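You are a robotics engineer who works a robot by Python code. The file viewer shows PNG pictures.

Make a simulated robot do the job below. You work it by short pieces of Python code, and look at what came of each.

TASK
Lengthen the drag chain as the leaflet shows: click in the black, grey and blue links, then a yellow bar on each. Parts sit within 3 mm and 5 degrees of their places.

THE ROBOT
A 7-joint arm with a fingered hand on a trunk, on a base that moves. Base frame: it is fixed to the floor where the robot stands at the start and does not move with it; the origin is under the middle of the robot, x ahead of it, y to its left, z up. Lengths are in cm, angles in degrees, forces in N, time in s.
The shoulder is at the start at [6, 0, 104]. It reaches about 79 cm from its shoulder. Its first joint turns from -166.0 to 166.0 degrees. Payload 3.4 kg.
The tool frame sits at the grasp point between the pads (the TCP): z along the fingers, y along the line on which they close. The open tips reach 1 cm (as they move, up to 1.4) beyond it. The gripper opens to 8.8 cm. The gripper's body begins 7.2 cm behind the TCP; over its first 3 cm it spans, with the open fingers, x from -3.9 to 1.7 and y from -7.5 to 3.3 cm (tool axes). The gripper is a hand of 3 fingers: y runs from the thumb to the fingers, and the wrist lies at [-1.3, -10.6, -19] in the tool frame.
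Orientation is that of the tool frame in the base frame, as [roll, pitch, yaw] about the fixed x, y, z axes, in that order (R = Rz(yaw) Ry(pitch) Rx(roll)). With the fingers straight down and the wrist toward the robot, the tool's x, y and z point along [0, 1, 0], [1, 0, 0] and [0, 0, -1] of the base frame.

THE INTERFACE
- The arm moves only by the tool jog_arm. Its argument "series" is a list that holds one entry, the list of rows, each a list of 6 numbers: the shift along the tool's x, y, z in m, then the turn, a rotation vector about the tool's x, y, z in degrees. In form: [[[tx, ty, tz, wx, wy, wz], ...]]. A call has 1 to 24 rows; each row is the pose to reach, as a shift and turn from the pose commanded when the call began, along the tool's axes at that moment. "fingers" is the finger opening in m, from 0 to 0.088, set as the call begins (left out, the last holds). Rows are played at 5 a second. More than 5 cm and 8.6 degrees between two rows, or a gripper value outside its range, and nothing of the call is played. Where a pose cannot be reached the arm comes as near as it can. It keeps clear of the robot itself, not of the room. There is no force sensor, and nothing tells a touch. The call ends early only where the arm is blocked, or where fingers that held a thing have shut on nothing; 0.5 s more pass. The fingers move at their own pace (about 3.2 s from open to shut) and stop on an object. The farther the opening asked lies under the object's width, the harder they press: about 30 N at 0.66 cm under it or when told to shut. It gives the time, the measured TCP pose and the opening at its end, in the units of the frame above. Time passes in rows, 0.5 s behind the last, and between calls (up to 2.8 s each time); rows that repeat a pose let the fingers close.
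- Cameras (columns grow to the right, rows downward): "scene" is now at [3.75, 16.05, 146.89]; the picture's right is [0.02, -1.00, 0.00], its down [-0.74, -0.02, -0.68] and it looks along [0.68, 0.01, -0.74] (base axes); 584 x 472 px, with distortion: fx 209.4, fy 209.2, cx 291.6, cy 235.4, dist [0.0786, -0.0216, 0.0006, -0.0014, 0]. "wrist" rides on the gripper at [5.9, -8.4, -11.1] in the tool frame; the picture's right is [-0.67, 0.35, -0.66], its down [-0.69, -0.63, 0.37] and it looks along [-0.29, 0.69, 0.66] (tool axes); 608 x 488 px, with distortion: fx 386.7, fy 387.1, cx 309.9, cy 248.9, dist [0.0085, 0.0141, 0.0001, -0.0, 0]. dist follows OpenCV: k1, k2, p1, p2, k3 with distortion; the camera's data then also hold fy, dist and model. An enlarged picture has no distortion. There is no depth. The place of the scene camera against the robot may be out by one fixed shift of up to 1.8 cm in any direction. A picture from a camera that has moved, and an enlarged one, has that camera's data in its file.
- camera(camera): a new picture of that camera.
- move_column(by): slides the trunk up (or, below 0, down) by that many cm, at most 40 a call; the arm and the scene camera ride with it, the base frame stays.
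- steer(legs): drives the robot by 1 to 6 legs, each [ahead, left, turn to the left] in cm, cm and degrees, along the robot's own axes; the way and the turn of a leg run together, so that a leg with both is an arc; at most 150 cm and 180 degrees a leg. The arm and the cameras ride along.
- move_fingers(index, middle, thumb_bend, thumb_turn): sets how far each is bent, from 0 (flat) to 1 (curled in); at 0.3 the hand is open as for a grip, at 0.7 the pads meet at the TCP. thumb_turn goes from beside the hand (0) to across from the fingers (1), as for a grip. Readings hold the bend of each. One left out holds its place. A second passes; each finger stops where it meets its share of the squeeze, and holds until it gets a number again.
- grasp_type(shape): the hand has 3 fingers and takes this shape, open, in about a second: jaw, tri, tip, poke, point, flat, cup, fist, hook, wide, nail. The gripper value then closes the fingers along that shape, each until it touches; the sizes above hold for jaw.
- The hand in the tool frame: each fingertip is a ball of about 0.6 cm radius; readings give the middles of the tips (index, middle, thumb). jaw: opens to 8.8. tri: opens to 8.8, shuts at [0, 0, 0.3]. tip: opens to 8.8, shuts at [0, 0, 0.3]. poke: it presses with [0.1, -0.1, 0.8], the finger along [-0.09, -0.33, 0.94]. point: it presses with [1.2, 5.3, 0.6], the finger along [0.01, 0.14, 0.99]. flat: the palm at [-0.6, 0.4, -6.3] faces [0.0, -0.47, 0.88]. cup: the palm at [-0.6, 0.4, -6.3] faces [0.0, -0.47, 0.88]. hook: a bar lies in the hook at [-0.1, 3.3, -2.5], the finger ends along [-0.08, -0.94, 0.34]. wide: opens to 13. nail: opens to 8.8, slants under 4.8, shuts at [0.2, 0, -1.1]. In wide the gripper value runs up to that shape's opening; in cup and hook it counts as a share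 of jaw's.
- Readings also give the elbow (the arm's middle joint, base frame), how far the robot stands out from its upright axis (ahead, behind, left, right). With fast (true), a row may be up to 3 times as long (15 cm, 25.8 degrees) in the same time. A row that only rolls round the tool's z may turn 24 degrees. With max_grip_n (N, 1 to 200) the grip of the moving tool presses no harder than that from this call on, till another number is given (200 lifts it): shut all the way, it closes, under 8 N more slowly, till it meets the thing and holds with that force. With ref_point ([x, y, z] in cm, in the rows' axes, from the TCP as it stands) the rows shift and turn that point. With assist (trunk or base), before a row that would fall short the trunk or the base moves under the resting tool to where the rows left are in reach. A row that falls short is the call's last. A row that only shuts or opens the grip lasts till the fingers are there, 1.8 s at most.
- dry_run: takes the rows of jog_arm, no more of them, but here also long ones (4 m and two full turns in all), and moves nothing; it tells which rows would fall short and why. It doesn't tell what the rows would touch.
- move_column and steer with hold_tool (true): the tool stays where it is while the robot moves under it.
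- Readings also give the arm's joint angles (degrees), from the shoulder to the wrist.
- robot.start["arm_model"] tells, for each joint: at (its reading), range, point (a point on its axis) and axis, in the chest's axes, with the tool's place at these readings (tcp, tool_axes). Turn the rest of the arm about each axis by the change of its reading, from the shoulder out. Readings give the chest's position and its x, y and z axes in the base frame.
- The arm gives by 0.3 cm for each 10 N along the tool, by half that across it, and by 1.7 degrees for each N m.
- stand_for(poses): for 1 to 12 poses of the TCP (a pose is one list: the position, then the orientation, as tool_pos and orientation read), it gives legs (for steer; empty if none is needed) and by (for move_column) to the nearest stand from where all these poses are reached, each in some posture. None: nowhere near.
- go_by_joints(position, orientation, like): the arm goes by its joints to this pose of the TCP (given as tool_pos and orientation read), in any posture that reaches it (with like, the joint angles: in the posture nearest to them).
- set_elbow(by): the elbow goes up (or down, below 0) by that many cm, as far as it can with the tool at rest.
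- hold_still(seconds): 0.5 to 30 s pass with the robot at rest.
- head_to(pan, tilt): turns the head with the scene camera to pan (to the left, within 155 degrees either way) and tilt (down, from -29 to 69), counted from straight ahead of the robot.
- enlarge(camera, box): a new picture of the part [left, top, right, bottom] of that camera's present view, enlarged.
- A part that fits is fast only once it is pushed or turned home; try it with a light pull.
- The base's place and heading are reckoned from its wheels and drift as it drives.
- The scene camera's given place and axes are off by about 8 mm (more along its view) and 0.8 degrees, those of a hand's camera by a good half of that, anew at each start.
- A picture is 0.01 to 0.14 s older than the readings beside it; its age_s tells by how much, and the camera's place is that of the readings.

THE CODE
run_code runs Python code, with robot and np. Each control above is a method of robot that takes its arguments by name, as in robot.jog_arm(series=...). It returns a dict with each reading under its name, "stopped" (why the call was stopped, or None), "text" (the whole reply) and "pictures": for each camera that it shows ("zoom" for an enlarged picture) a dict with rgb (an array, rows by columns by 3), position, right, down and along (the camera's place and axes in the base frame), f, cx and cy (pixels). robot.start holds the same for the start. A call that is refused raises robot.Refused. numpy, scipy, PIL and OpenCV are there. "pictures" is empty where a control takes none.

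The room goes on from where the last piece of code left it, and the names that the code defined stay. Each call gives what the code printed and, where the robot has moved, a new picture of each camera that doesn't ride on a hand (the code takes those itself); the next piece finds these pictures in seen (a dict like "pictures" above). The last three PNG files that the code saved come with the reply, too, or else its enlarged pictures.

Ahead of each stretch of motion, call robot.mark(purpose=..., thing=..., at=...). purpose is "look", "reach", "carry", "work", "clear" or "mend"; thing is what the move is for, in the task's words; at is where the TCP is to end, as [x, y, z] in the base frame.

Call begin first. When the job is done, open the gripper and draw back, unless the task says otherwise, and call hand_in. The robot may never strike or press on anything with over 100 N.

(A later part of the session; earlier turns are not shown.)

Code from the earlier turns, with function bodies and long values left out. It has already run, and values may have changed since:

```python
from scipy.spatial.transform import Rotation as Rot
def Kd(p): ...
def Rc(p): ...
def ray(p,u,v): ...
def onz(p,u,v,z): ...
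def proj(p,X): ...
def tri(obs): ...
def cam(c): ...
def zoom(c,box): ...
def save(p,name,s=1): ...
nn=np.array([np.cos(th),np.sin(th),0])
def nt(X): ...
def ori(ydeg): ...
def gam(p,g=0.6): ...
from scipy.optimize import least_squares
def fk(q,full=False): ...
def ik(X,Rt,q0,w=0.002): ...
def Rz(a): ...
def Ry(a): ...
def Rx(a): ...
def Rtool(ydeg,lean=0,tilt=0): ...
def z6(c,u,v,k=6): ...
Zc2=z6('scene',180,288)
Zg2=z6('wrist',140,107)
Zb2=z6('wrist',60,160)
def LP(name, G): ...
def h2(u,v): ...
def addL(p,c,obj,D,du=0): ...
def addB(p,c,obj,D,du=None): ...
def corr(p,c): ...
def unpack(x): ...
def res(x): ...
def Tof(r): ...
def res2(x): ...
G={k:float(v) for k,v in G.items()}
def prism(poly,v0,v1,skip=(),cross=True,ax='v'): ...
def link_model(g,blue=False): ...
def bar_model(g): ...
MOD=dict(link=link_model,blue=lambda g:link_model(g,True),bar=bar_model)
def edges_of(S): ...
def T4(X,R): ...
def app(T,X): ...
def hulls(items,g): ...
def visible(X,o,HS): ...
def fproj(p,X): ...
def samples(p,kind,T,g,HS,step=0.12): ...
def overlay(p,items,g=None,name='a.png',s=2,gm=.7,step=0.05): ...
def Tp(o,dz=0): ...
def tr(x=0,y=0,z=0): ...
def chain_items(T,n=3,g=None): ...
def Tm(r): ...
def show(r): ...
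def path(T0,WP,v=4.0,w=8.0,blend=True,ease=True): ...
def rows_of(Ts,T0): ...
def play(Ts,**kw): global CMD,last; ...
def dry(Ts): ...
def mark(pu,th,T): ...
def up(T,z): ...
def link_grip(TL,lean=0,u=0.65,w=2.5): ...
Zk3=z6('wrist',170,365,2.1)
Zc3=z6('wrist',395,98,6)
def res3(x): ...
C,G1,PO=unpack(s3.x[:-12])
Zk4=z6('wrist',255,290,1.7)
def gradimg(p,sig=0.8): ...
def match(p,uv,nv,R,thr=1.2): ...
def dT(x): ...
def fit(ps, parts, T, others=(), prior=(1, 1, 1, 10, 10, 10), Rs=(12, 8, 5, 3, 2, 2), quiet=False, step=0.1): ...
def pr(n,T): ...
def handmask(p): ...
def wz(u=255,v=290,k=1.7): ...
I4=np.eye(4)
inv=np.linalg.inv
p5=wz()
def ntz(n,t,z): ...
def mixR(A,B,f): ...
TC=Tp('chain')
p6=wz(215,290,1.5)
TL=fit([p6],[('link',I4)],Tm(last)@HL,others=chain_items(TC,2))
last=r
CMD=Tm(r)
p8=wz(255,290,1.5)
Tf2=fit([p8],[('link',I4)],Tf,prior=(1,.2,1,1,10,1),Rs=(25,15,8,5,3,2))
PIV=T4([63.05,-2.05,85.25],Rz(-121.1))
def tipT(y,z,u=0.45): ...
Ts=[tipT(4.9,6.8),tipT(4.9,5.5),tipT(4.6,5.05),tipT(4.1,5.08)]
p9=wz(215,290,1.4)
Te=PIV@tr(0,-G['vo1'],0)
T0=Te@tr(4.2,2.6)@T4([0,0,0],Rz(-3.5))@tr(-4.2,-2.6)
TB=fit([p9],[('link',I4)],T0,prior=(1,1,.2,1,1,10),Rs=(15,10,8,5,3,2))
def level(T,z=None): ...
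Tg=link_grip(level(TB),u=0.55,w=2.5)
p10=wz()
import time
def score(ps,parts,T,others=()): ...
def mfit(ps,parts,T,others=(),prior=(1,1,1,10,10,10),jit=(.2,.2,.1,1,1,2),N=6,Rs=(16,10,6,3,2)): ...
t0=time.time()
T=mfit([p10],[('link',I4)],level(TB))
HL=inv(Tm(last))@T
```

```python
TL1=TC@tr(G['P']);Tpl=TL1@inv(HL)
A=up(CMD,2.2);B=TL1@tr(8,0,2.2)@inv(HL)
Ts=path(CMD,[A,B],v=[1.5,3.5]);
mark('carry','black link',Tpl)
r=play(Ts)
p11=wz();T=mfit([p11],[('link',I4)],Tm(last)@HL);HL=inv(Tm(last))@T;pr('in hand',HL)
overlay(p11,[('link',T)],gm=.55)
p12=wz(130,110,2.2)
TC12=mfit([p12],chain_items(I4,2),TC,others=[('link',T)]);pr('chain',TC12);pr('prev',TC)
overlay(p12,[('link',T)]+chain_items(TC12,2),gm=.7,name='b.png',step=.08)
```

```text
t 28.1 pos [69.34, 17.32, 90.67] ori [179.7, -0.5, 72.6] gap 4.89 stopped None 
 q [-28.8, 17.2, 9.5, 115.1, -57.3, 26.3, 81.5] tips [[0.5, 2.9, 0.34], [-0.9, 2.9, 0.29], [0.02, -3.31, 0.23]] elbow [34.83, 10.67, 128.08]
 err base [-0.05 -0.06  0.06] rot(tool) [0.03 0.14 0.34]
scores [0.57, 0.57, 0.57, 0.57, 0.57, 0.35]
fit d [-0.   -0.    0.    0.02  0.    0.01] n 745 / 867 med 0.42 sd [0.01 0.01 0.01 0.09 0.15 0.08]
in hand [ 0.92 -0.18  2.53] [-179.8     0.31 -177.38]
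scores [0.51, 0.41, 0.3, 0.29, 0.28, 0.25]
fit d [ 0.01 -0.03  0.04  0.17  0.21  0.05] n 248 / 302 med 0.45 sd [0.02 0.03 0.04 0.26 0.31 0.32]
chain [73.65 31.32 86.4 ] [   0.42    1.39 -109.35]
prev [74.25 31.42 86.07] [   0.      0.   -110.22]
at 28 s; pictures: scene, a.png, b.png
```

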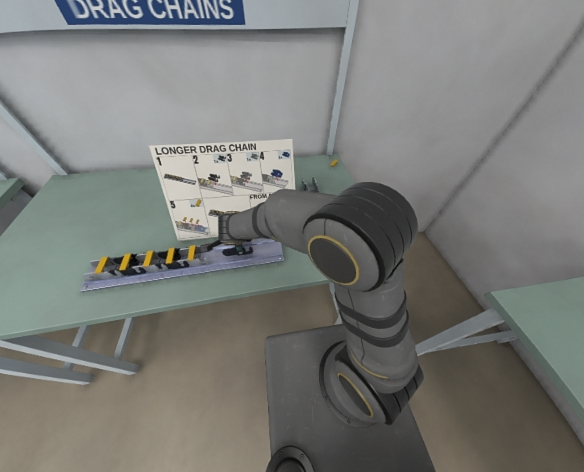

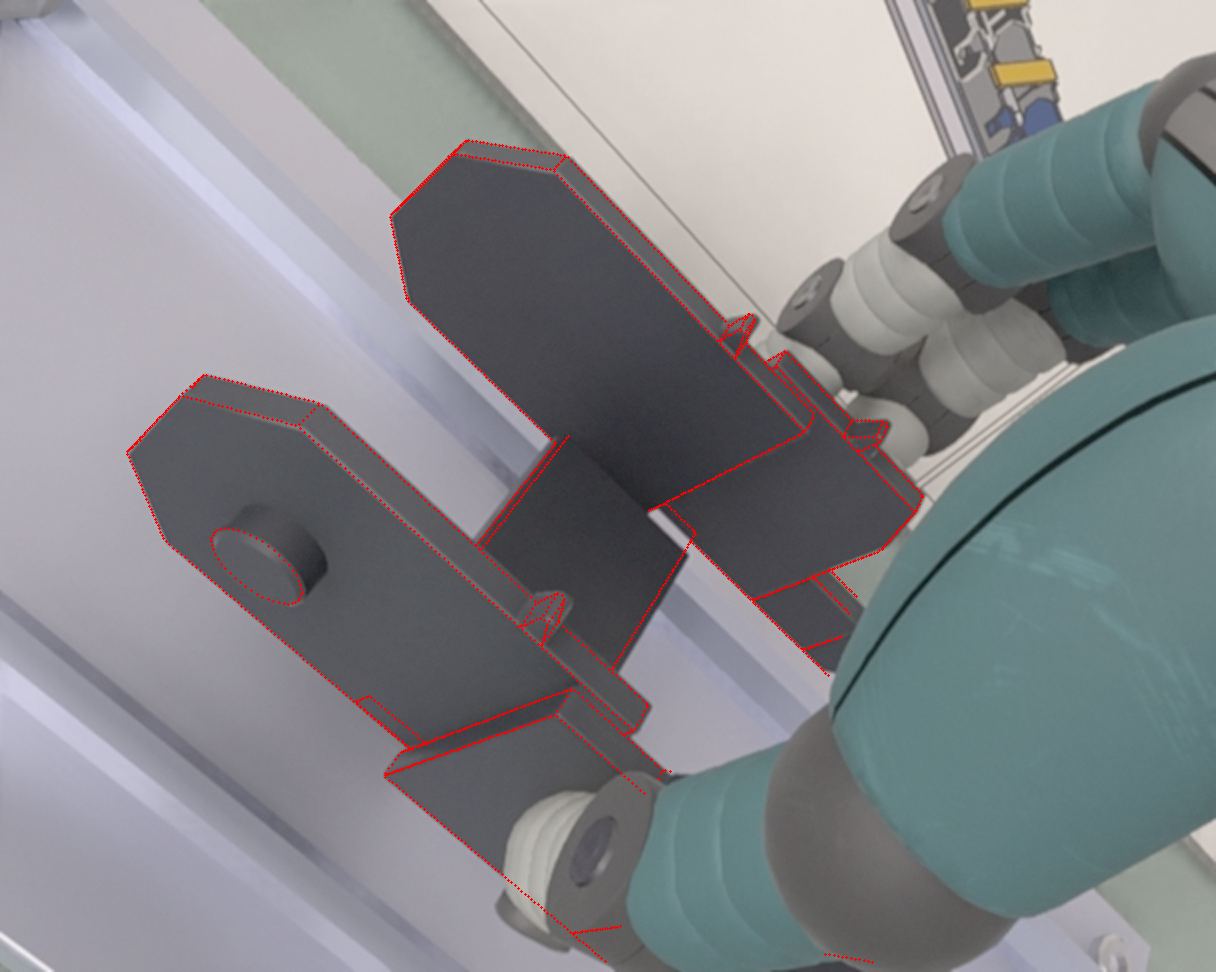

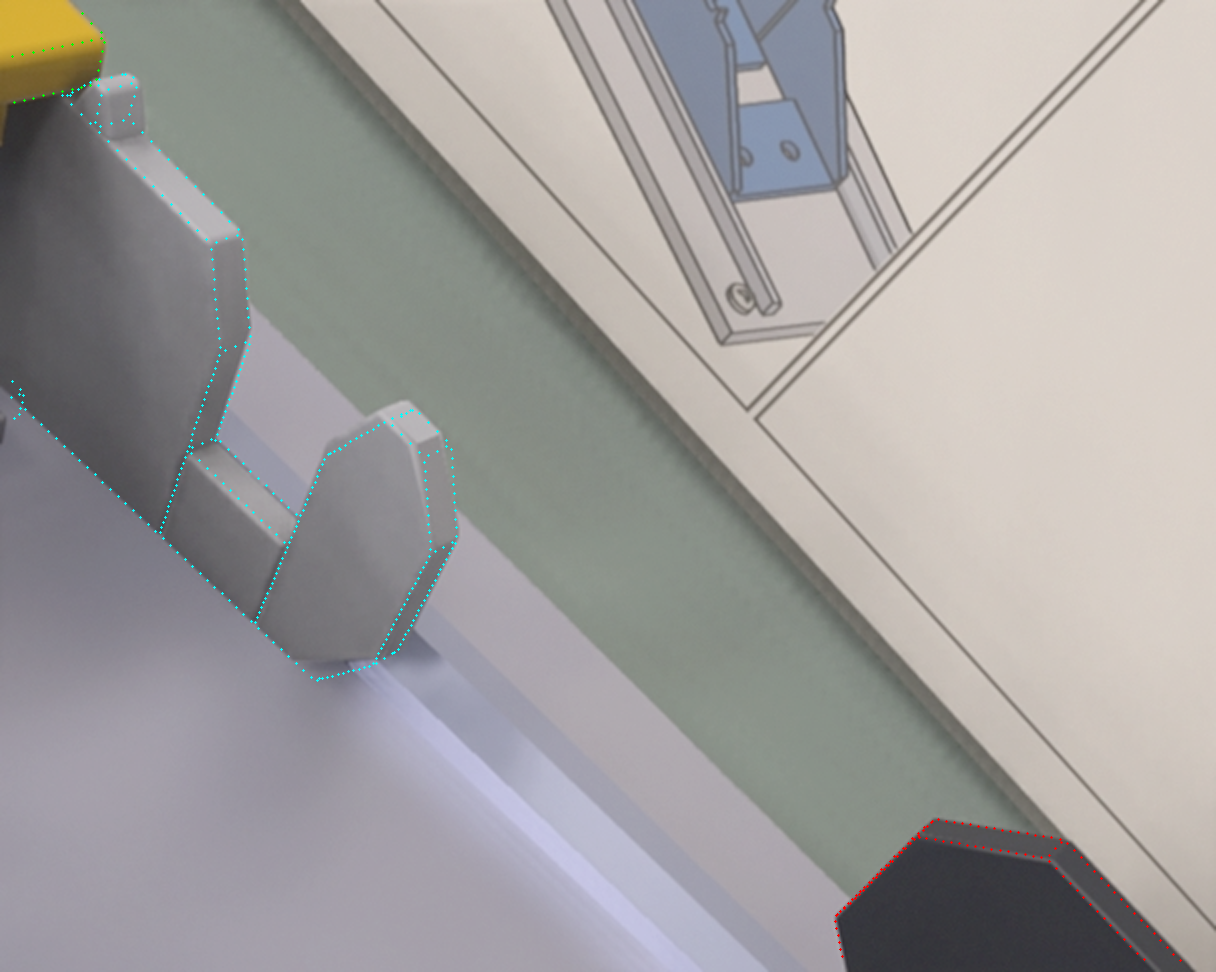

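```python
def link_model(g,blue=False):
    H=g['H'];h=g['P']/2;S=[]
    for sg in (1,-1):
        S.append(prism([(-g['ue'],g['hc']),(-g['ue']+g['c'],0),(g['ui'],0),(g['ui'],H),(-g['ue']+g['c'],H),(-g['ue'],H-g['hc'])],sg*g['vi0'],sg*g['vi1']))
        o=(sg*g['vo0'],sg*g['vo1'])
        if blue:
            S.append(prism([(g['uo'],0),(g['be'],0),(g['be'],g['bh']),(g['bu'],H),(g['uo'],H)],*o))
        else:
            S.append(prism([(g['uo'],0),(h-g['s'],0),(h-g['s'],H-g['hs']),(h-g['s2'],H),(g['uo'],H)],*o))
            S.append(prism([(h-g['s'],0),(h+g['s'],0),(h+g['s'],g['hb']),(h-g['s'],g['hb'])],*o,skip=(1,3)))
            S.append(prism([(h+g['s'],0),(g['ub'],0),(g['uf'],g['hg']),(g['uf'],H-g['hf']),(g['ut'],H),(h+g['s2'],H),(h+g['s'],H-g['hs'])],*o))
        V,E=prism([(-h+g['rp']*np.cos(a),H/2+g['rp']*np.sin(a)) for a in np.arange(16)*np.pi/8],sg*g['vp'],sg*g['vi1'],cross=False);S.append((V,E[::2]))
        S.append(prism([(g['n0'],H),(g['n1'],H),(g['n3'],H+g['nh']),(g['n2'],H+g['nh'])],*o,skip=(0,)))
        S.append(prism([(-g['n0'],H),(-g['n1'],H),(-g['n3'],H+g['nh']),(-g['n2'],H+g['nh'])],sg*g['vi0'],sg*g['vi1'],skip=(0,)))
    S.append(prism([(-g['cb'],0),(g['cb'],0),(g['cb'],g['ct']),(-g['cb'],g['ct'])],-g['vi0']-.03,g['vi0']+.03))
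    return S
MOD['link']=link_model
G.update(P=6.0,ub=4.1,hg=0.7,n1=1.17,n3=1.1,n2=1.0,hb=1.22,be=5,bh=.8,bu=1.3)
def cw(p):
    q=corr(p,C['w']);q['mask']=handmask(q);return q
L1=[('link',I4)]
V=[[cw(Zk4),'L',Tp('black')],[p5,'L',p5['tool']@T4([0.95,-0.03,2.55],Rot.from_euler('xyz',[179.4,.3,-179.1],degrees=True).as_matrix())],[p8,'L',Tf2],[p9,'L',TB],[p10,'L',p10['tool']@HL],[p11,'L',p11['tool']@HL],[p12,'C',TC12],[cw(Zg2),'L',Tp('grey')],[cw(Zk3),'L',Tp('black')],[cw(Zc3),'C',TC],[corr(Zc2,C['s']),'C',TC],[cw(Zb2),'B',Tp('b1',.69)]]
def parts_of(k,g): return {'L':L1,'B':[('bar',I4)],'U':[('blue',I4)]}[k] if k!='C' else chain_items(I4,3,g)
def shape_fit(V,fk_,Rs=(4,3,2,2)):
    g0=np.array([G[k] for k in fk_])
    for R in Rs:
        M=[]
        for vi,(p,k,T) in enumerate(V):
            parts=parts_of(k,G);HS=hulls([(a,T@A) for a,A in parts],G)
            for j,(a,A) in enumerate(parts):
                ii,ff,uv,nv,Xl=samples(p,a,T@A,G,HS,.12)
                if len(uv)==0: continue
                d,ok,b=match(p,uv,nv,R);M.append((vi,j,a,ii[ok],ff[ok],uv[ok]+d[ok,None]*nv[ok],nv[ok],np.clip(b[ok]/6,.3,1)))
        def f(x):
            g=dict(G);g.update(zip(fk_,x[:len(fk_)]));E={a:edges_of(MOD[a](g)) for a in MOD};out=[]
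            for vi,j,a,ii,ff,uv,nv,w in M:
                p,k,T=V[vi];A=T@dT(x[len(fk_)+6*vi:][:6])@parts_of(k,g)[j][1]
                X=E[a][ii,0]*(1-ff[:,None])+E[a][ii,1]*ff[:,None];out.append(((fproj(p,app(A,X))-uv)*nv).sum(1)*w)
            e=np.concatenate(out);return np.r_[np.sign(e)*np.sqrt(np.log1p((e/.8)**2)),(x[:len(fk_)]-g0)/.03]
        s=least_squares(f,np.r_[[G[k] for k in fk_],np.zeros(6*len(V))],max_nfev=12)
        G.update({k:float(v) for k,v in zip(fk_,s.x)})
        for vi in range(len(V)): V[vi][2]=V[vi][2]@dT(s.x[len(fk_)+6*vi:][:6])
        print(R,len(s.fun),np.abs(s.fun).mean())
for v in V: v[2]=fit([v[0]],parts_of(v[1],G),v[2],Rs=(6,4,3),quiet=True)
shape_fit(V,[k for k in G if k not in('P','zt','be','bh','bu')])
print({k:round(v,3) for k,v in G.items()})
for p,k,T in V: pr(k,T)
for i in (1,4,5): pr('hand',inv(V[i][0]['tool'])@V[i][2])
overlay(p11,[('link',V[5][2])],gm=.55);overlay(p12,chain_items(V[6][2],2),gm=.7,name='b.png')
```

```text
4 11596 0.4960532140392433
3 11683 0.4510684439487591
2 11446 0.42203741412484
2 11480 0.4211692748215554
{'P': 6.0, 'H': 3.554, 'vi0': 1.951, 'vi1': 2.29, 'vo0': 2.36, 'vo1': 2.683, 'ue': 4.587, 'c': 0.902, 'hc': 1.003, 'ui': 0.397, 'uo': -0.386, 's': 0.555, 's2': 0.843, 'hs': 0.815, 'hb': 1.231, 'ut': 4.211, 'uf': 4.676, 'hf': 0.814, 'vp': 2.648, 'rp': 0.521, 'cb': 1.193, 'ct': 0.337, 'n0': 0.851, 'n1': 1.206, 'nh': 0.39, 'bl': 2.668, 'bw': 0.774, 'bt': 0.481, 'lh': 0.788, 'l0': 1.55, 'l1': 1.925, 'l2': 1.765, 'lw': 0.766, 'zt': 85.287, 'n2': 0.971, 'l3': 0.374, 'ub': 3.997, 'hg': 0.881, 'n3': 1.102, 'be': 5, 'bh': 0.8, 'bu': 1.3}
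L [ 67.48 -11.82  85.27] [-0.13  0.31 -4.34]
L [ 67.49 -11.84  85.28] [-0.13  0.13 -5.13]
L [63.04 -2.06 87.88] [ -90.26    0.13 -120.87]
L [61.03 -0.58 85.29] [  -0.58    0.07 -125.25]
L [60.88 -0.22 85.31] [   0.38   -0.32 -128.26]
L [69.47 18.26 88.15] [   0.84    0.23 -109.98]
C [73.95 31.37 86.02] [   0.05    0.66 -109.72]
L [ 86.58 -21.07  85.37] [  0.02  -0.24 -16.27]
L [ 67.57 -11.83  85.37] [-0.05  0.09 -4.31]
C [74.23 31.24 86.22] [   0.06   -0.07 -110.13]
C [74.18 31.41 86.19] [   0.16    0.02 -110.09]
B [ 78.25 -16.52  84.93] [-1.89 -4.08 27.37]
hand [0.96 0.   2.59] [ 179.77    0.17 -179.17]
hand [ 0.83 -0.2   2.43] [-179.53    0.21 -176.94]
hand [ 0.91 -0.17  2.53] [-179.43    0.28 -177.43]
at 28 s; pictures: a.png, b.png
```

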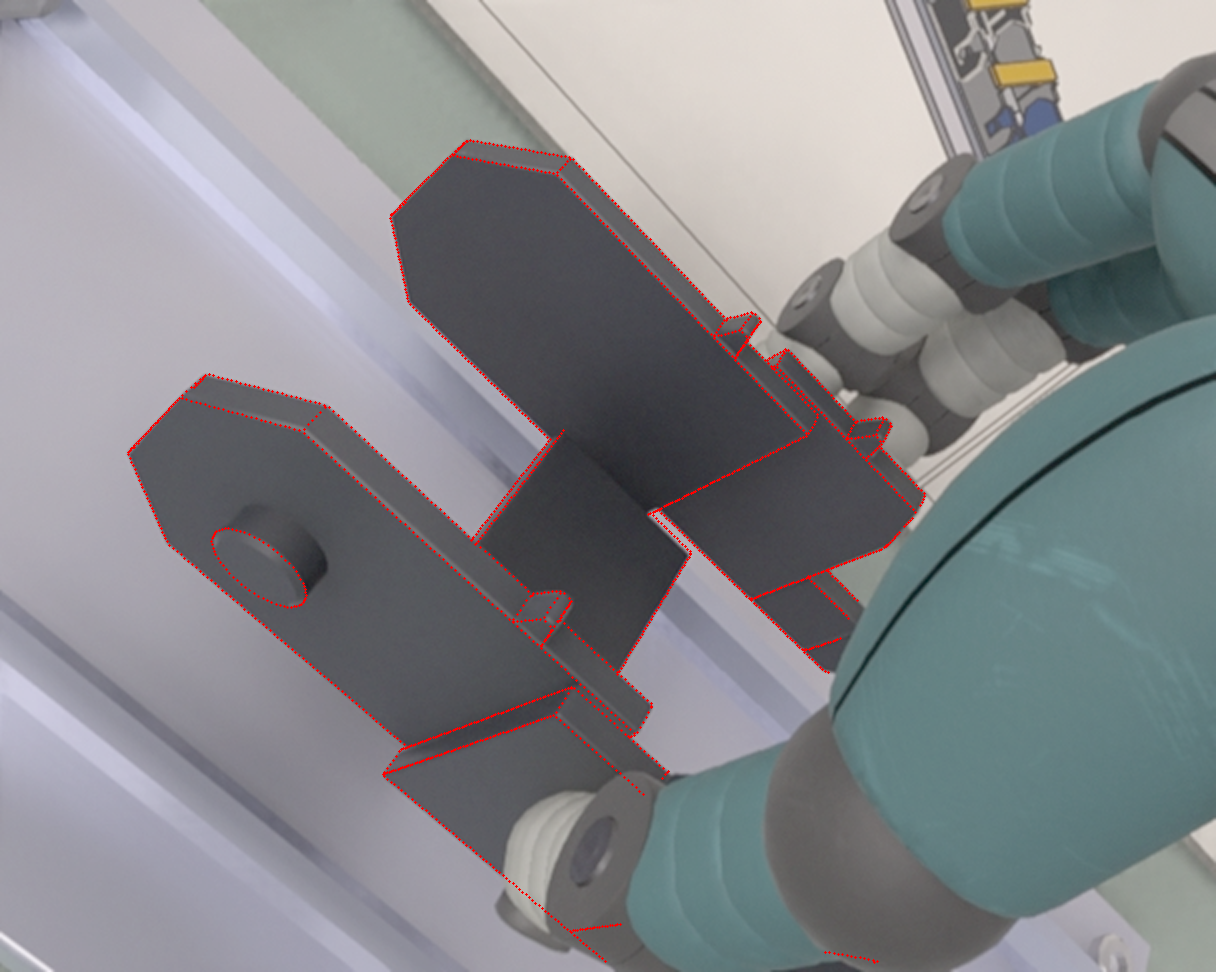

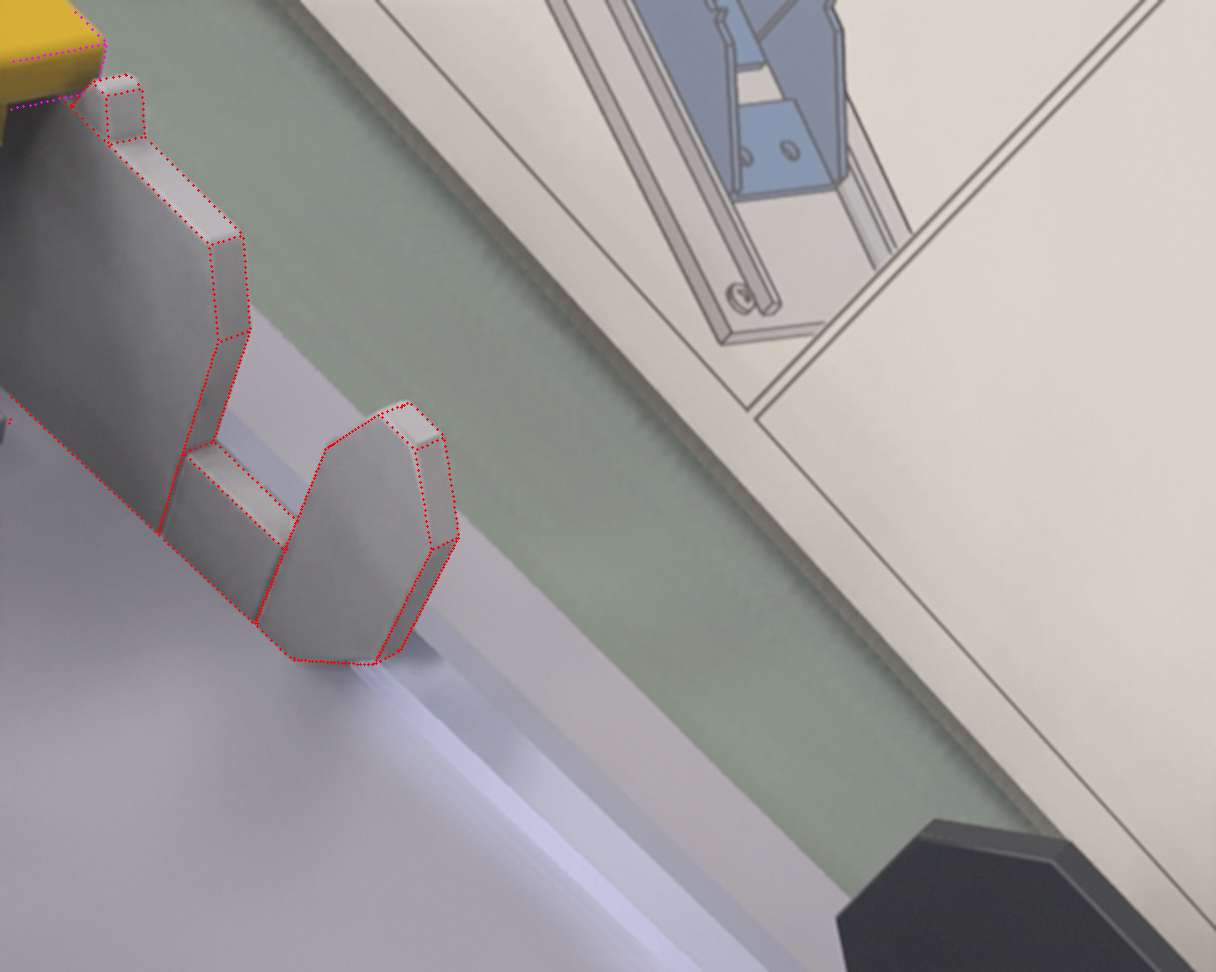

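```python
HL=inv(p11['tool'])@V[5][2]
TC=T4([73.9,31.33,86.1],Rz(-110.1));TL1=TC@tr(6)
Tpl=TL1@inv(HL)
mark('carry','black link',Tpl)
r=play(path(CMD,[TL1@tr(3.5,0,4.2)@inv(HL),TL1@tr(0,0,4.0)@inv(HL)],v=[2.5,2]))
def look_link(cparts,kind='link',box=(200,270,1.45),show_=True):
    global HL,TC,pl,TL
    pl=wz(*box);oth=[(k,TC@A) for k,A in cparts]
    TL=mfit([pl],[(kind,I4)],Tm(last)@HL,others=oth,jit=(.1,.1,.1,1,1,1),Rs=(10,6,3,2));HL=inv(Tm(last))@TL;pr('in hand',HL)
    TC=mfit([pl],cparts,TC,others=[(kind,TL)],jit=(.1,.1,.1,.2,.2,.3),prior=(1,1,1,1,1,2),Rs=(10,6,3,2));pr('chain',TC)
    if show_: overlay(pl,[(kind,TL)]+[(k,TC@A) for k,A in cparts],gm=.6,step=.1)
def rel(n):
    D=inv(TC@tr(6*n))@TL;pr('link rel. its place',D);print('pin',app(D,np.array([-3,0,1.77]))-[-3,0,1.77],'nose',app(D,np.array([-3.7,0,0]))-[-3.7,0,0],'tail',app(D,np.array([4,0,0]))-[4,0,0]);return D
CP=chain_items(I4,2)
look_link(CP);D=rel(1)
```

```text
t 29.7 pos [71.86, 24.67, 92.55] ori [-179.5, -0.1, 72.3] gap 4.89 stopped None 
 q [-34.9, 25.0, 13.8, 99.8, -51.9, 38.7, 79.8] tips [[0.5, 2.9, 0.34], [-0.9, 2.9, 0.29], [0.02, -3.31, 0.23]] elbow [37.46, 13.04, 126.17]
 err base [ 0.12 -0.08 -0.08] rot(tool) [-0.05 -0.2   0.17]
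scores [0.73, 0.73, 0.73, 0.73, 0.44, 0.36]
fit d [ 0.    0.    0.    0.01 -0.01  0.  ] n 816 / 878 med 0.22 sd [0.01 0.01 0.01 0.08 0.13 0.07]
in hand [ 0.77 -0.28  2.5 ] [-179.41    0.15 -177.31]
scores [0.68, 0.68, 0.68, 0.68, 0.68, 0.6]
fit d [ 0.   -0.    0.    0.   -0.02 -0.02] n 1324 / 1390 med 0.4 sd [0.   0.01 0.01 0.09 0.09 0.05]
chain [73.84 31.26 86.09] [   0.11   -0.08 -110.36]
link rel. its place [0.12 0.1  3.96] [-0.03  0.01 -0.03]
pin [0.12 0.11 3.96] nose [0.12 0.11 3.96] tail [0.12 0.1  3.96]
at 30 s; pictures: scene, a.png
```

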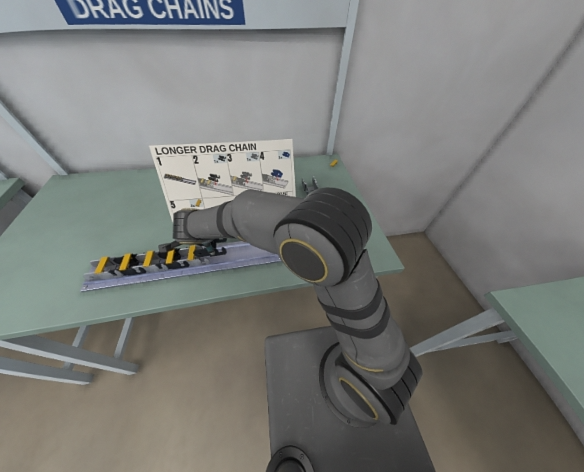

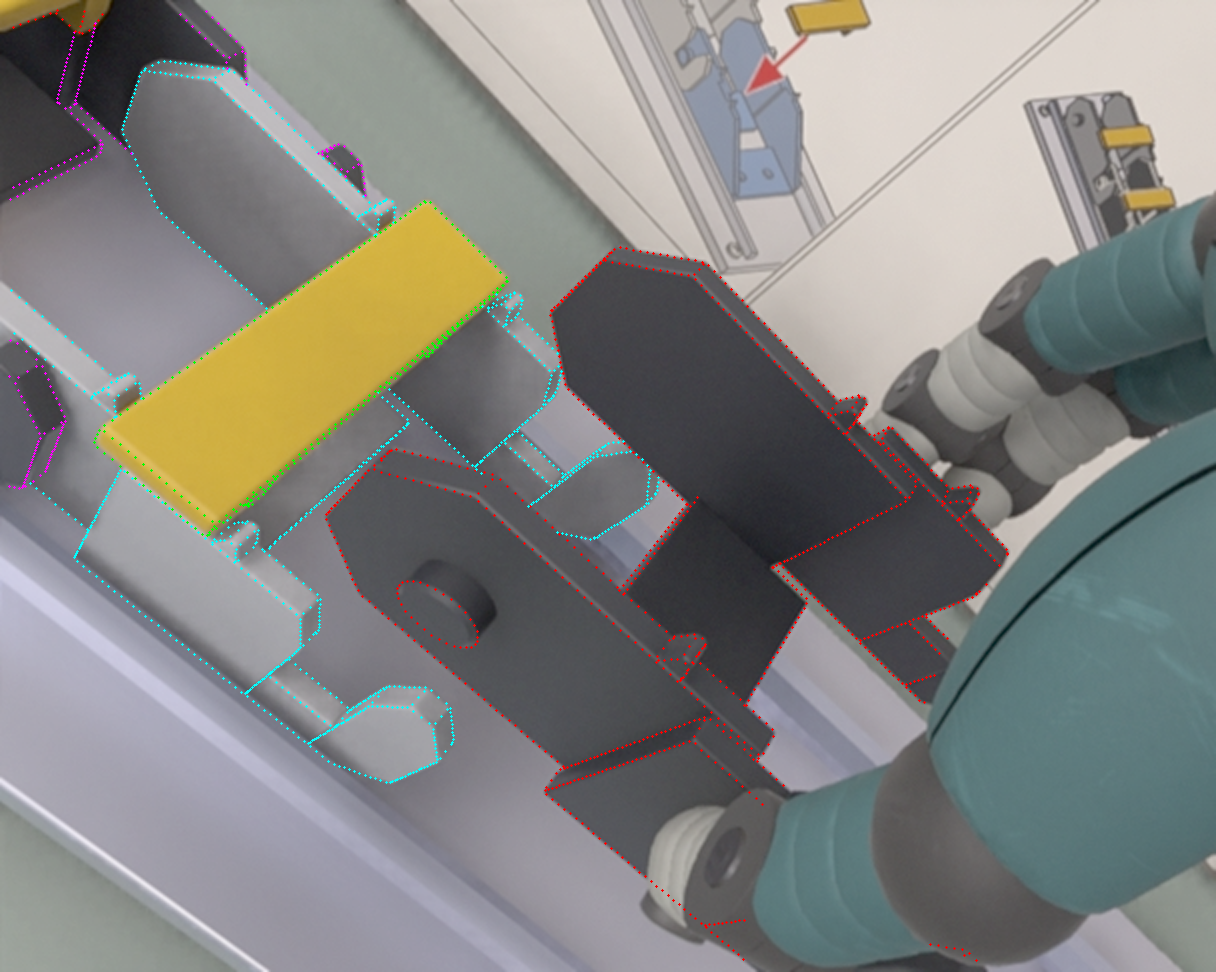

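```python
def Tc_(p): return T4(p['position'],Rc(p))
for p in (p5,p6,p8,p9,p10,p11,pl): pr('cam in tool',inv(p['tool'])@Tc_(p))
def tgt(n,x=0,y=0,z=0,R=np.eye(3)): return TC@tr(6*n)@T4([x,y,z],R)@inv(TL)@CMD
r=play([tgt(1,0,0,3.85),tgt(1,0,0,3.65),tgt(1,0,0,3.3)])
look_link(CP);D=rel(1);pr('link in cam',inv(Tc_(pl))@TL)
```

```text
cam in tool [  5.46  -8.03 -11.35] [ 29.06  40.2  153.23]
cam in tool [  5.45  -8.31 -11.5 ] [ 29.06  40.35 153.25]
cam in tool [  5.49  -8.28 -11.41] [ 29.12  40.34 153.19]
cam in tool [  5.34  -8.27 -11.44] [ 29.07  40.34 153.22]
cam in tool [  5.46  -8.12 -11.43] [ 29.02  40.48 153.13]
cam in tool [  5.52  -8.12 -11.33] [ 29.11  40.44 152.99]
cam in tool [  5.39  -8.23 -11.38] [ 29.15  40.42 153.2 ]
t 30.6 pos [71.7, 24.9, 91.93] ori [-179.6, 0.0, 72.2] gap 4.78 stopped None 
 q [-35.5, 25.6, 13.3, 100.3, -52.9, 38.1, 81.3] tips [[0.5, 2.9, 0.34], [-0.9, 2.9, 0.29], [0.11, -3.31, 0.24]] elbow [37.74, 13.24, 126.19]
 err base [ 0.02  0.   -0.03] rot(tool) [-0.13 -0.29  0.3 ]
scores [0.73, 0.42, 0.39, 0.37, 0.34, 0.34]
fit d [0.   0.   0.   0.01 0.01 0.01] n 790 / 858 med 0.22 sd [0.01 0.01 0.01 0.08 0.13 0.08]
in hand [ 0.84 -0.13  2.43] [-179.8    -0.09 -176.1 ]
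scores [0.69, 0.69, 0.69, 0.69, 0.69, 0.69]
fit d [-0.    0.    0.    0.01 -0.    0.01] n 1246 / 1303 med 0.42 sd [0.01 0.01 0.01 0.09 0.09 0.05]
chain [73.94 31.31 86.13] [   0.09   -0.1  -110.36]
link rel. its place [-0.03 -0.05  3.36] [-0.29  0.16 -1.33]
pin [-0.03  0.03  3.37] nose [-0.03  0.04  3.37] tail [-0.04 -0.14  3.35]
link in cam [-3.16  3.15 16.  ] [133.52 -13.73  47.6 ]
at 31 s; pictures: scene, a.png
```

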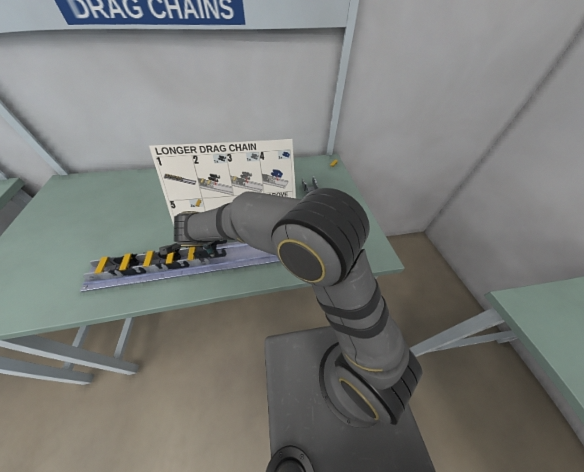

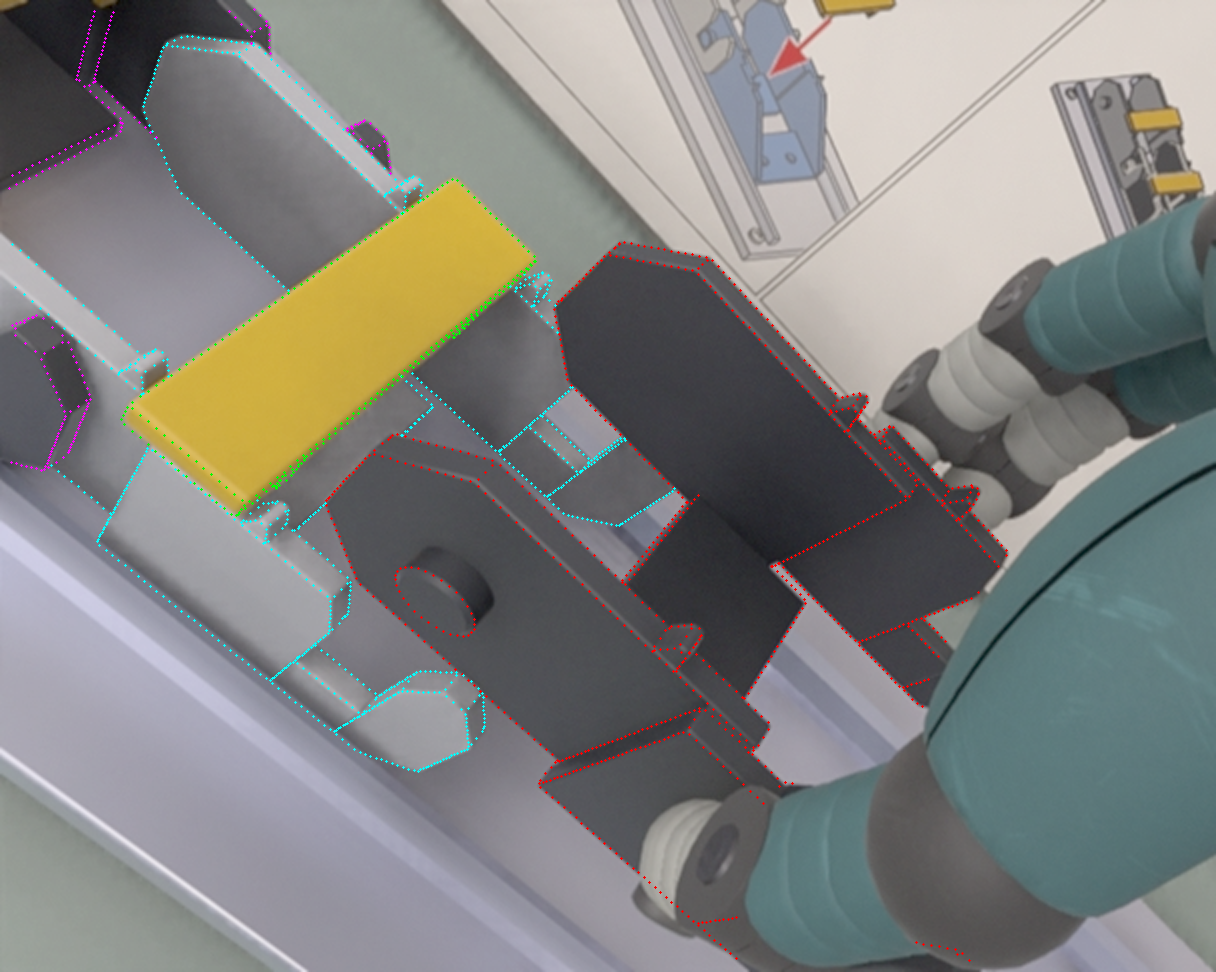

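```python
mark('work','black link',tgt(1))
r=play([tgt(1,0,0,z) for z in (2.9,2.2,1.5,0.9,0.4,0.0)])
look_link(CP);D=rel(1)
```

```text
t 32.1 pos [71.85, 24.9, 88.64] ori [-179.6, -0.1, 73.7] gap 4.82 stopped None 
 q [-37.3, 29.1, 10.7, 101.7, -57.9, 33.6, 86.2] tips [[0.5, 2.9, 0.34], [-0.9, 2.9, 0.29], [0.05, -3.28, 0.17]] elbow [39.0, 13.88, 124.65]
 err base [0.12 0.05 0.03] rot(tool) [ 0.15 -0.01  0.13]
scores [0.71, 0.71, 0.71, 0.71, 0.49, 0.33]
fit d [-0.   -0.    0.   -0.    0.02  0.01] n 718 / 794 med 0.24 sd [0.01 0.01 0.01 0.09 0.13 0.08]
in hand [ 0.71 -0.15  2.49] [-179.43   -0.16 -176.76]
scores [0.63, 0.63, 0.63, 0.63, 0.63, 0.39]
fit d [ 0.   -0.    0.    0.    0.03 -0.  ] n 931 / 1025 med 0.5 sd [0.   0.01 0.01 0.08 0.08 0.06]
chain [73.91 31.28 86.11] [   0.04   -0.07 -110.34]
link rel. its place [-0.01  0.06  0.03] [0.13 0.3  0.8 ]
pin [0.   0.01 0.05] nose [-0.01  0.01  0.05] tail [-0.01  0.12  0.01]
at 32 s; pictures: scene, a.png
```

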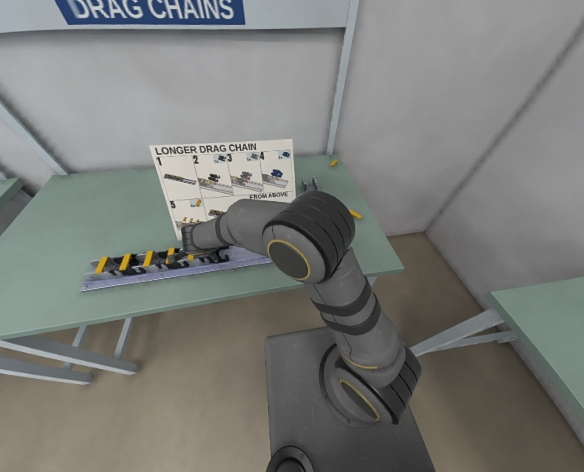

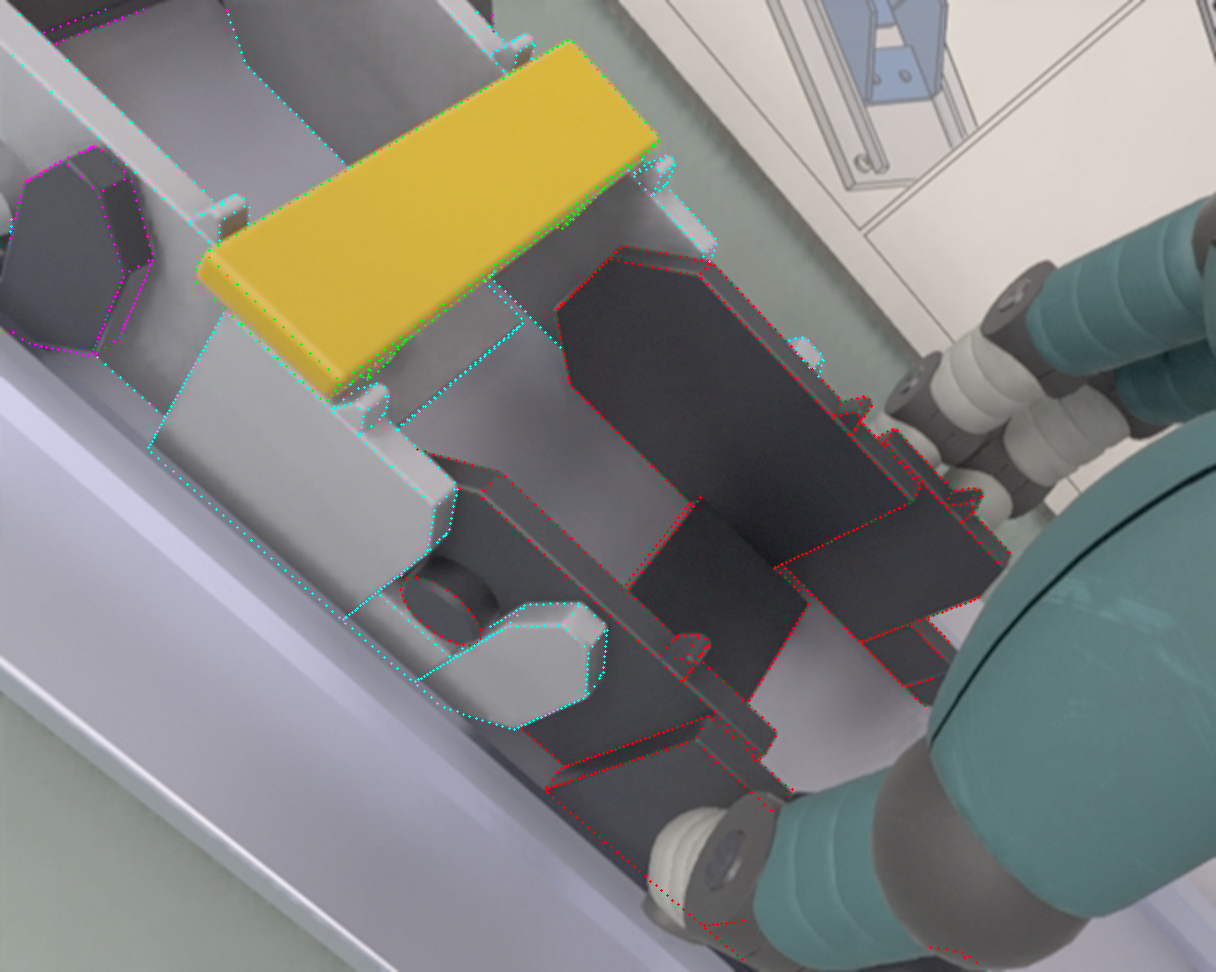

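```python
T0=tgt(1,0,0.02,0,Rz(0.3))
r=play([T0,up(T0,-0.25),up(T0,-0.5),up(T0,-0.75)],fingers=0.0,max_grip_n=22)
look_link(CP);D=rel(1)
```

```text
t 33.2 pos [71.87, 24.82, 88.3] ori [-179.7, -0.2, 73.3] gap 4.4 stopped None 
 q [-37.9, 29.7, 10.2, 101.5, -58.6, 33.6, 87.5] tips [[0.43, 2.81, 0.28], [-1.01, 2.81, 0.3], [0.01, -3.16, 0.22]] elbow [39.3, 14.4, 124.82]
 err base [ 0.18 -0.05  0.47] rot(tool) [-0.1   0.38  0.03]
scores [0.71, 0.7, 0.7, 0.7, 0.7, 0.7]
fit d [-0.    0.   -0.    0.02  0.04  0.02] n 712 / 777 med 0.23 sd [0.01 0.01 0.01 0.09 0.13 0.09]
in hand [ 0.9  -0.22  2.31] [-179.41   -0.11 -177.16]
scores [0.63, 0.63, 0.63, 0.63, 0.58, 0.43]
fit d [ 0.   -0.01  0.01  0.01  0.08 -0.03] n 935 / 1017 med 0.52 sd [0.01 0.01 0.01 0.08 0.09 0.06]
chain [73.89 31.41 86.09] [   0.11    0.1  -110.17]
link rel. its place [-0.    0.09 -0.08] [0.17 0.2  0.63]
pin [ 0.    0.05 -0.07] nose [-0.    0.05 -0.07] tail [-0.01  0.13 -0.1 ]
at 33 s; pictures: scene, a.png
```

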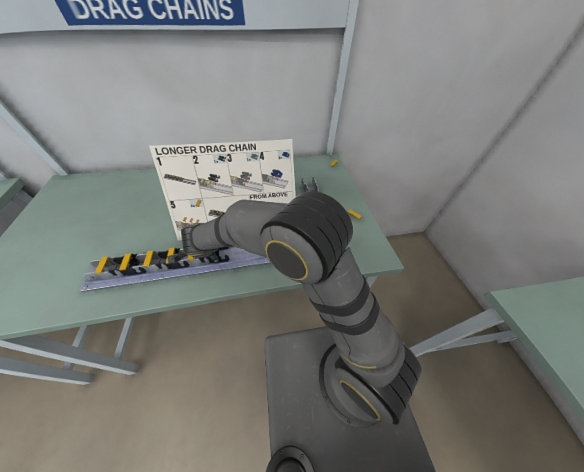

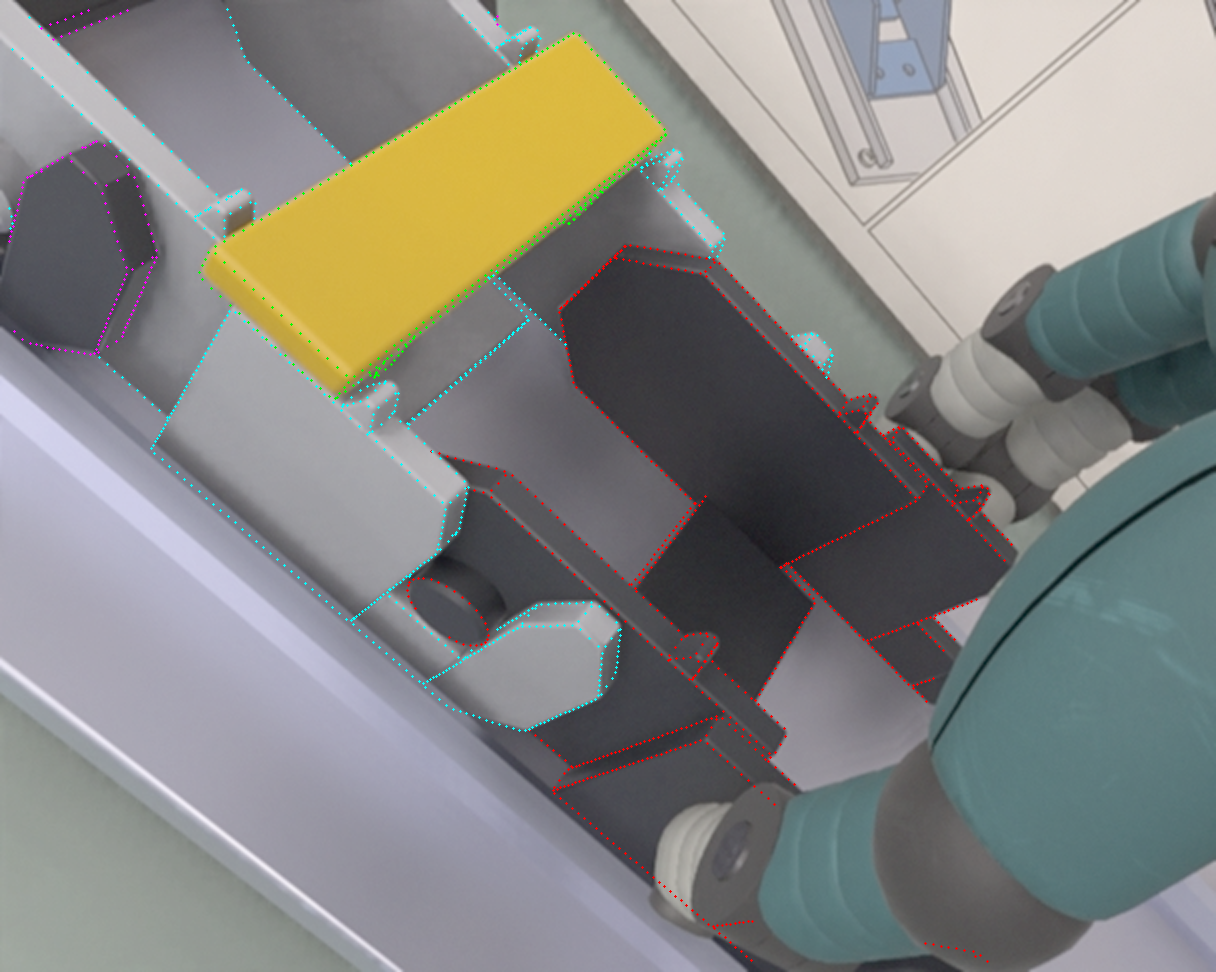

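```python
r=play([up(T0,-0.2),up(T0,0.22)])
look_link(CP);D=rel(1)
```

```text
t 34.0 pos [71.94, 24.96, 88.54] ori [-179.5, 0.0, 73.2] gap 4.34 stopped None 
 q [-37.7, 29.2, 10.5, 101.5, -57.8, 34.1, 86.7] tips [[0.43, 2.81, 0.28], [-1.01, 2.81, 0.3], [0.01, -3.16, 0.22]] elbow [38.94, 13.94, 124.99]
 err base [ 0.25  0.09 -0.26] rot(tool) [0.1  0.18 0.13]
scores [0.71, 0.7, 0.7, 0.7, 0.39, 0.34]
fit d [ 0.    0.   -0.    0.02  0.02  0.03] n 728 / 801 med 0.23 sd [0.01 0.01 0.01 0.09 0.13 0.08]
in hand [ 0.66 -0.24  2.5 ] [-179.24   -0.22 -177.23]
scores [0.63, 0.63, 0.63, 0.63, 0.63, 0.23]
fit d [-0.   -0.    0.   -0.    0.02  0.  ] n 928 / 1025 med 0.48 sd [0.   0.01 0.01 0.09 0.08 0.06]
chain [73.88 31.33 86.12] [   0.07   -0.02 -110.19]
link rel. its place [-0.    0.08 -0.08] [0.19 0.21 0.62]
pin [ 0.01  0.04 -0.07] nose [-0.    0.04 -0.07] tail [-0.    0.12 -0.09]
at 34 s; pictures: scene, a.png
```

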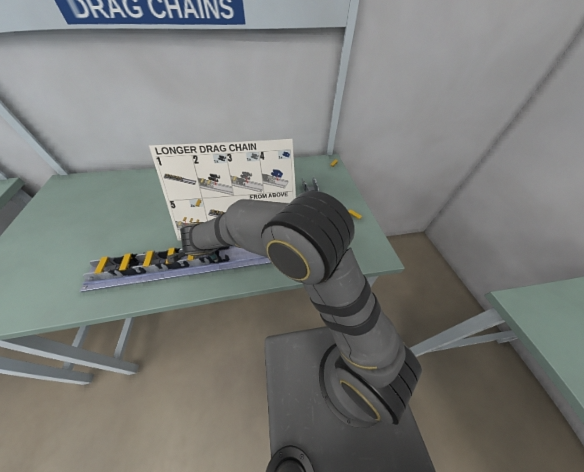

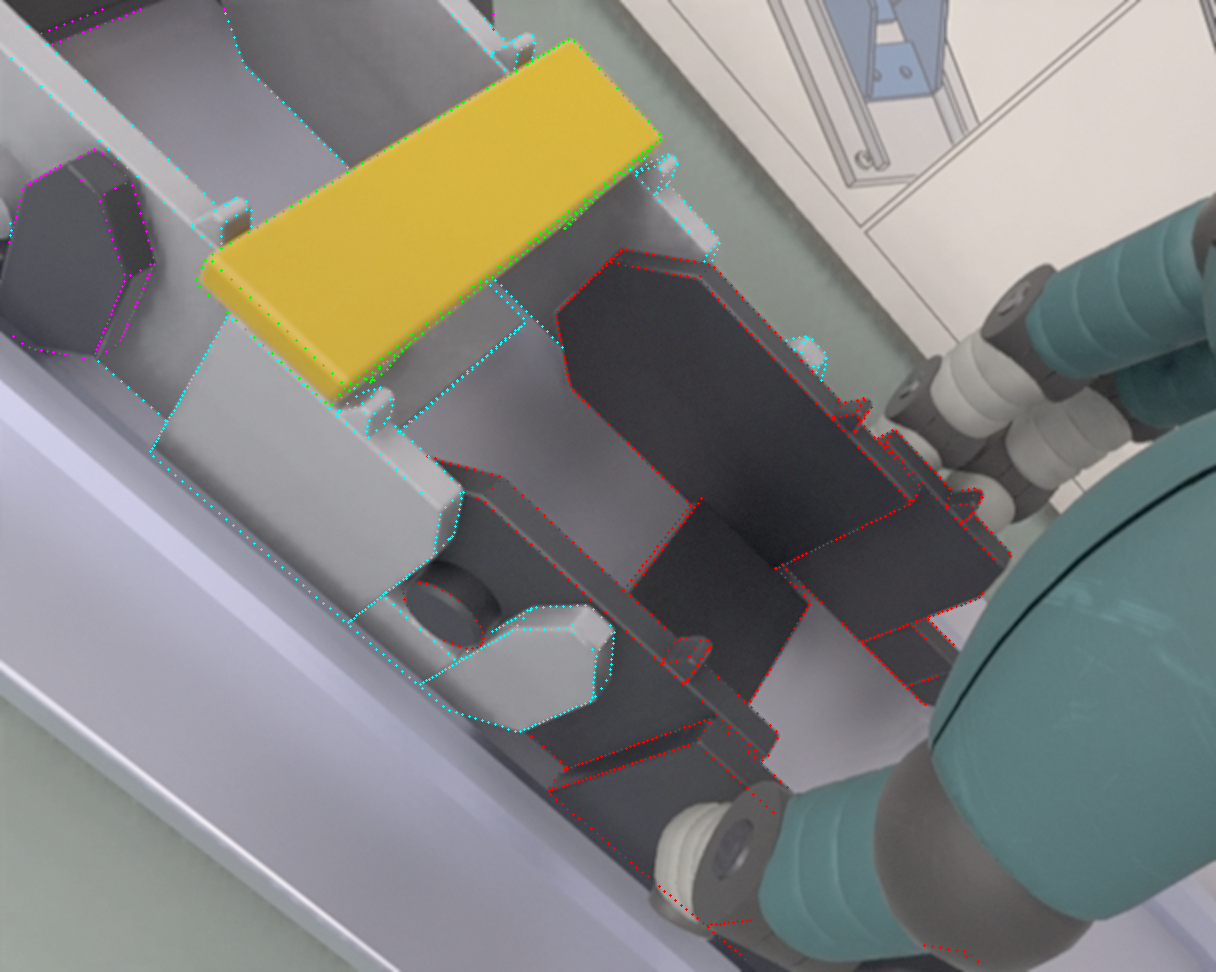

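```python
mark('clear','black link',up(T0,5))
r=play([T0,T0,up(T0,1.5),up(T0,4.5)],fingers=0.072,max_grip_n=8)
TG=T4([86.6,-21.07,85.3],Rz(-16.2))
Tg=link_grip(TG,lean=-25,u=0.45,w=2.4);Tpre=tr(*(-4*nn))@up(Tg,8)
FW=12.0
Tb=tr(*(-FW*nn))@Tpre
A=T4(ntz(58,40,96),mixR(CMD,Tb,0.15));B=T4(ntz(62,16,97),mixR(CMD,Tb,0.78))
Ts=path(CMD,[A,B,Tb]);dry(Ts)
mark('reach','grey link',Tg)
r=play(Ts)
if not r['stopped']:
    r=robot.steer(legs=[[FW,0,0]]);last=r;CMD=Tm(r);show(r);print(r['robot x, y, heading'],nt(np.r_[r['robot x, y, heading'][:2],0]))
W13=cam('wrist');save(W13,'w.png',2)
```

```text
t 35.4 pos [71.65, 24.83, 93.24] ori [-179.5, 0.0, 73.1] gap 7.24 stopped None 
 q [-35.0, 24.0, 13.7, 100.1, -50.9, 38.6, 78.2] tips [[0.53, 4.25, 0.34], [-0.96, 4.24, 0.34], [-0.01, -4.38, 0.18]] elbow [36.9, 12.94, 126.58]
 err base [-0.04 -0.04  0.16] rot(tool) [0.1  0.18 0.23]
14 every row is in reach
fingertips at the last pose, as now bent (base frame): [[72.9, -11.4, 95.2], [74.2, -11.8, 95.8], [70.9, -19.8, 95.5]]
t 38.9 pos [72.15, -15.86, 95.51] ori [179.9, 24.7, 163.8] gap 7.13 stopped None 
 q [23.0, 43.9, 6.2, 66.0, 41.8, 71.1, -136.3] tips [[0.53, 4.25, 0.34], [-0.96, 4.24, 0.34], [0.07, -4.3, 0.15]] elbow [39.01, -5.11, 120.66]
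 err base [ 0.09 -0.29 -0.19] rot(tool) [-0.1  0.3  0. ]
t 44.1 pos [81.78, -19.55, 95.48] ori [180.0, 24.8, 163.7] gap 7.13 stopped stopped in leg 1: the robot was blocked (the scanner: something stands in the base's way); the commanded pose is now the measured one 
 q [23.0, 43.7, 6.2, 66.2, 41.9, 70.9, -136.4] tips [[0.53, 4.25, 0.34], [-0.96, 4.24, 0.34], [0.07, -4.3, 0.15]] elbow [48.51, -8.97, 120.49]
[27.84, 7.35, -21.3] [23.47 16.68  0.  ]
at 44 s; pictures: scene, w.png
```

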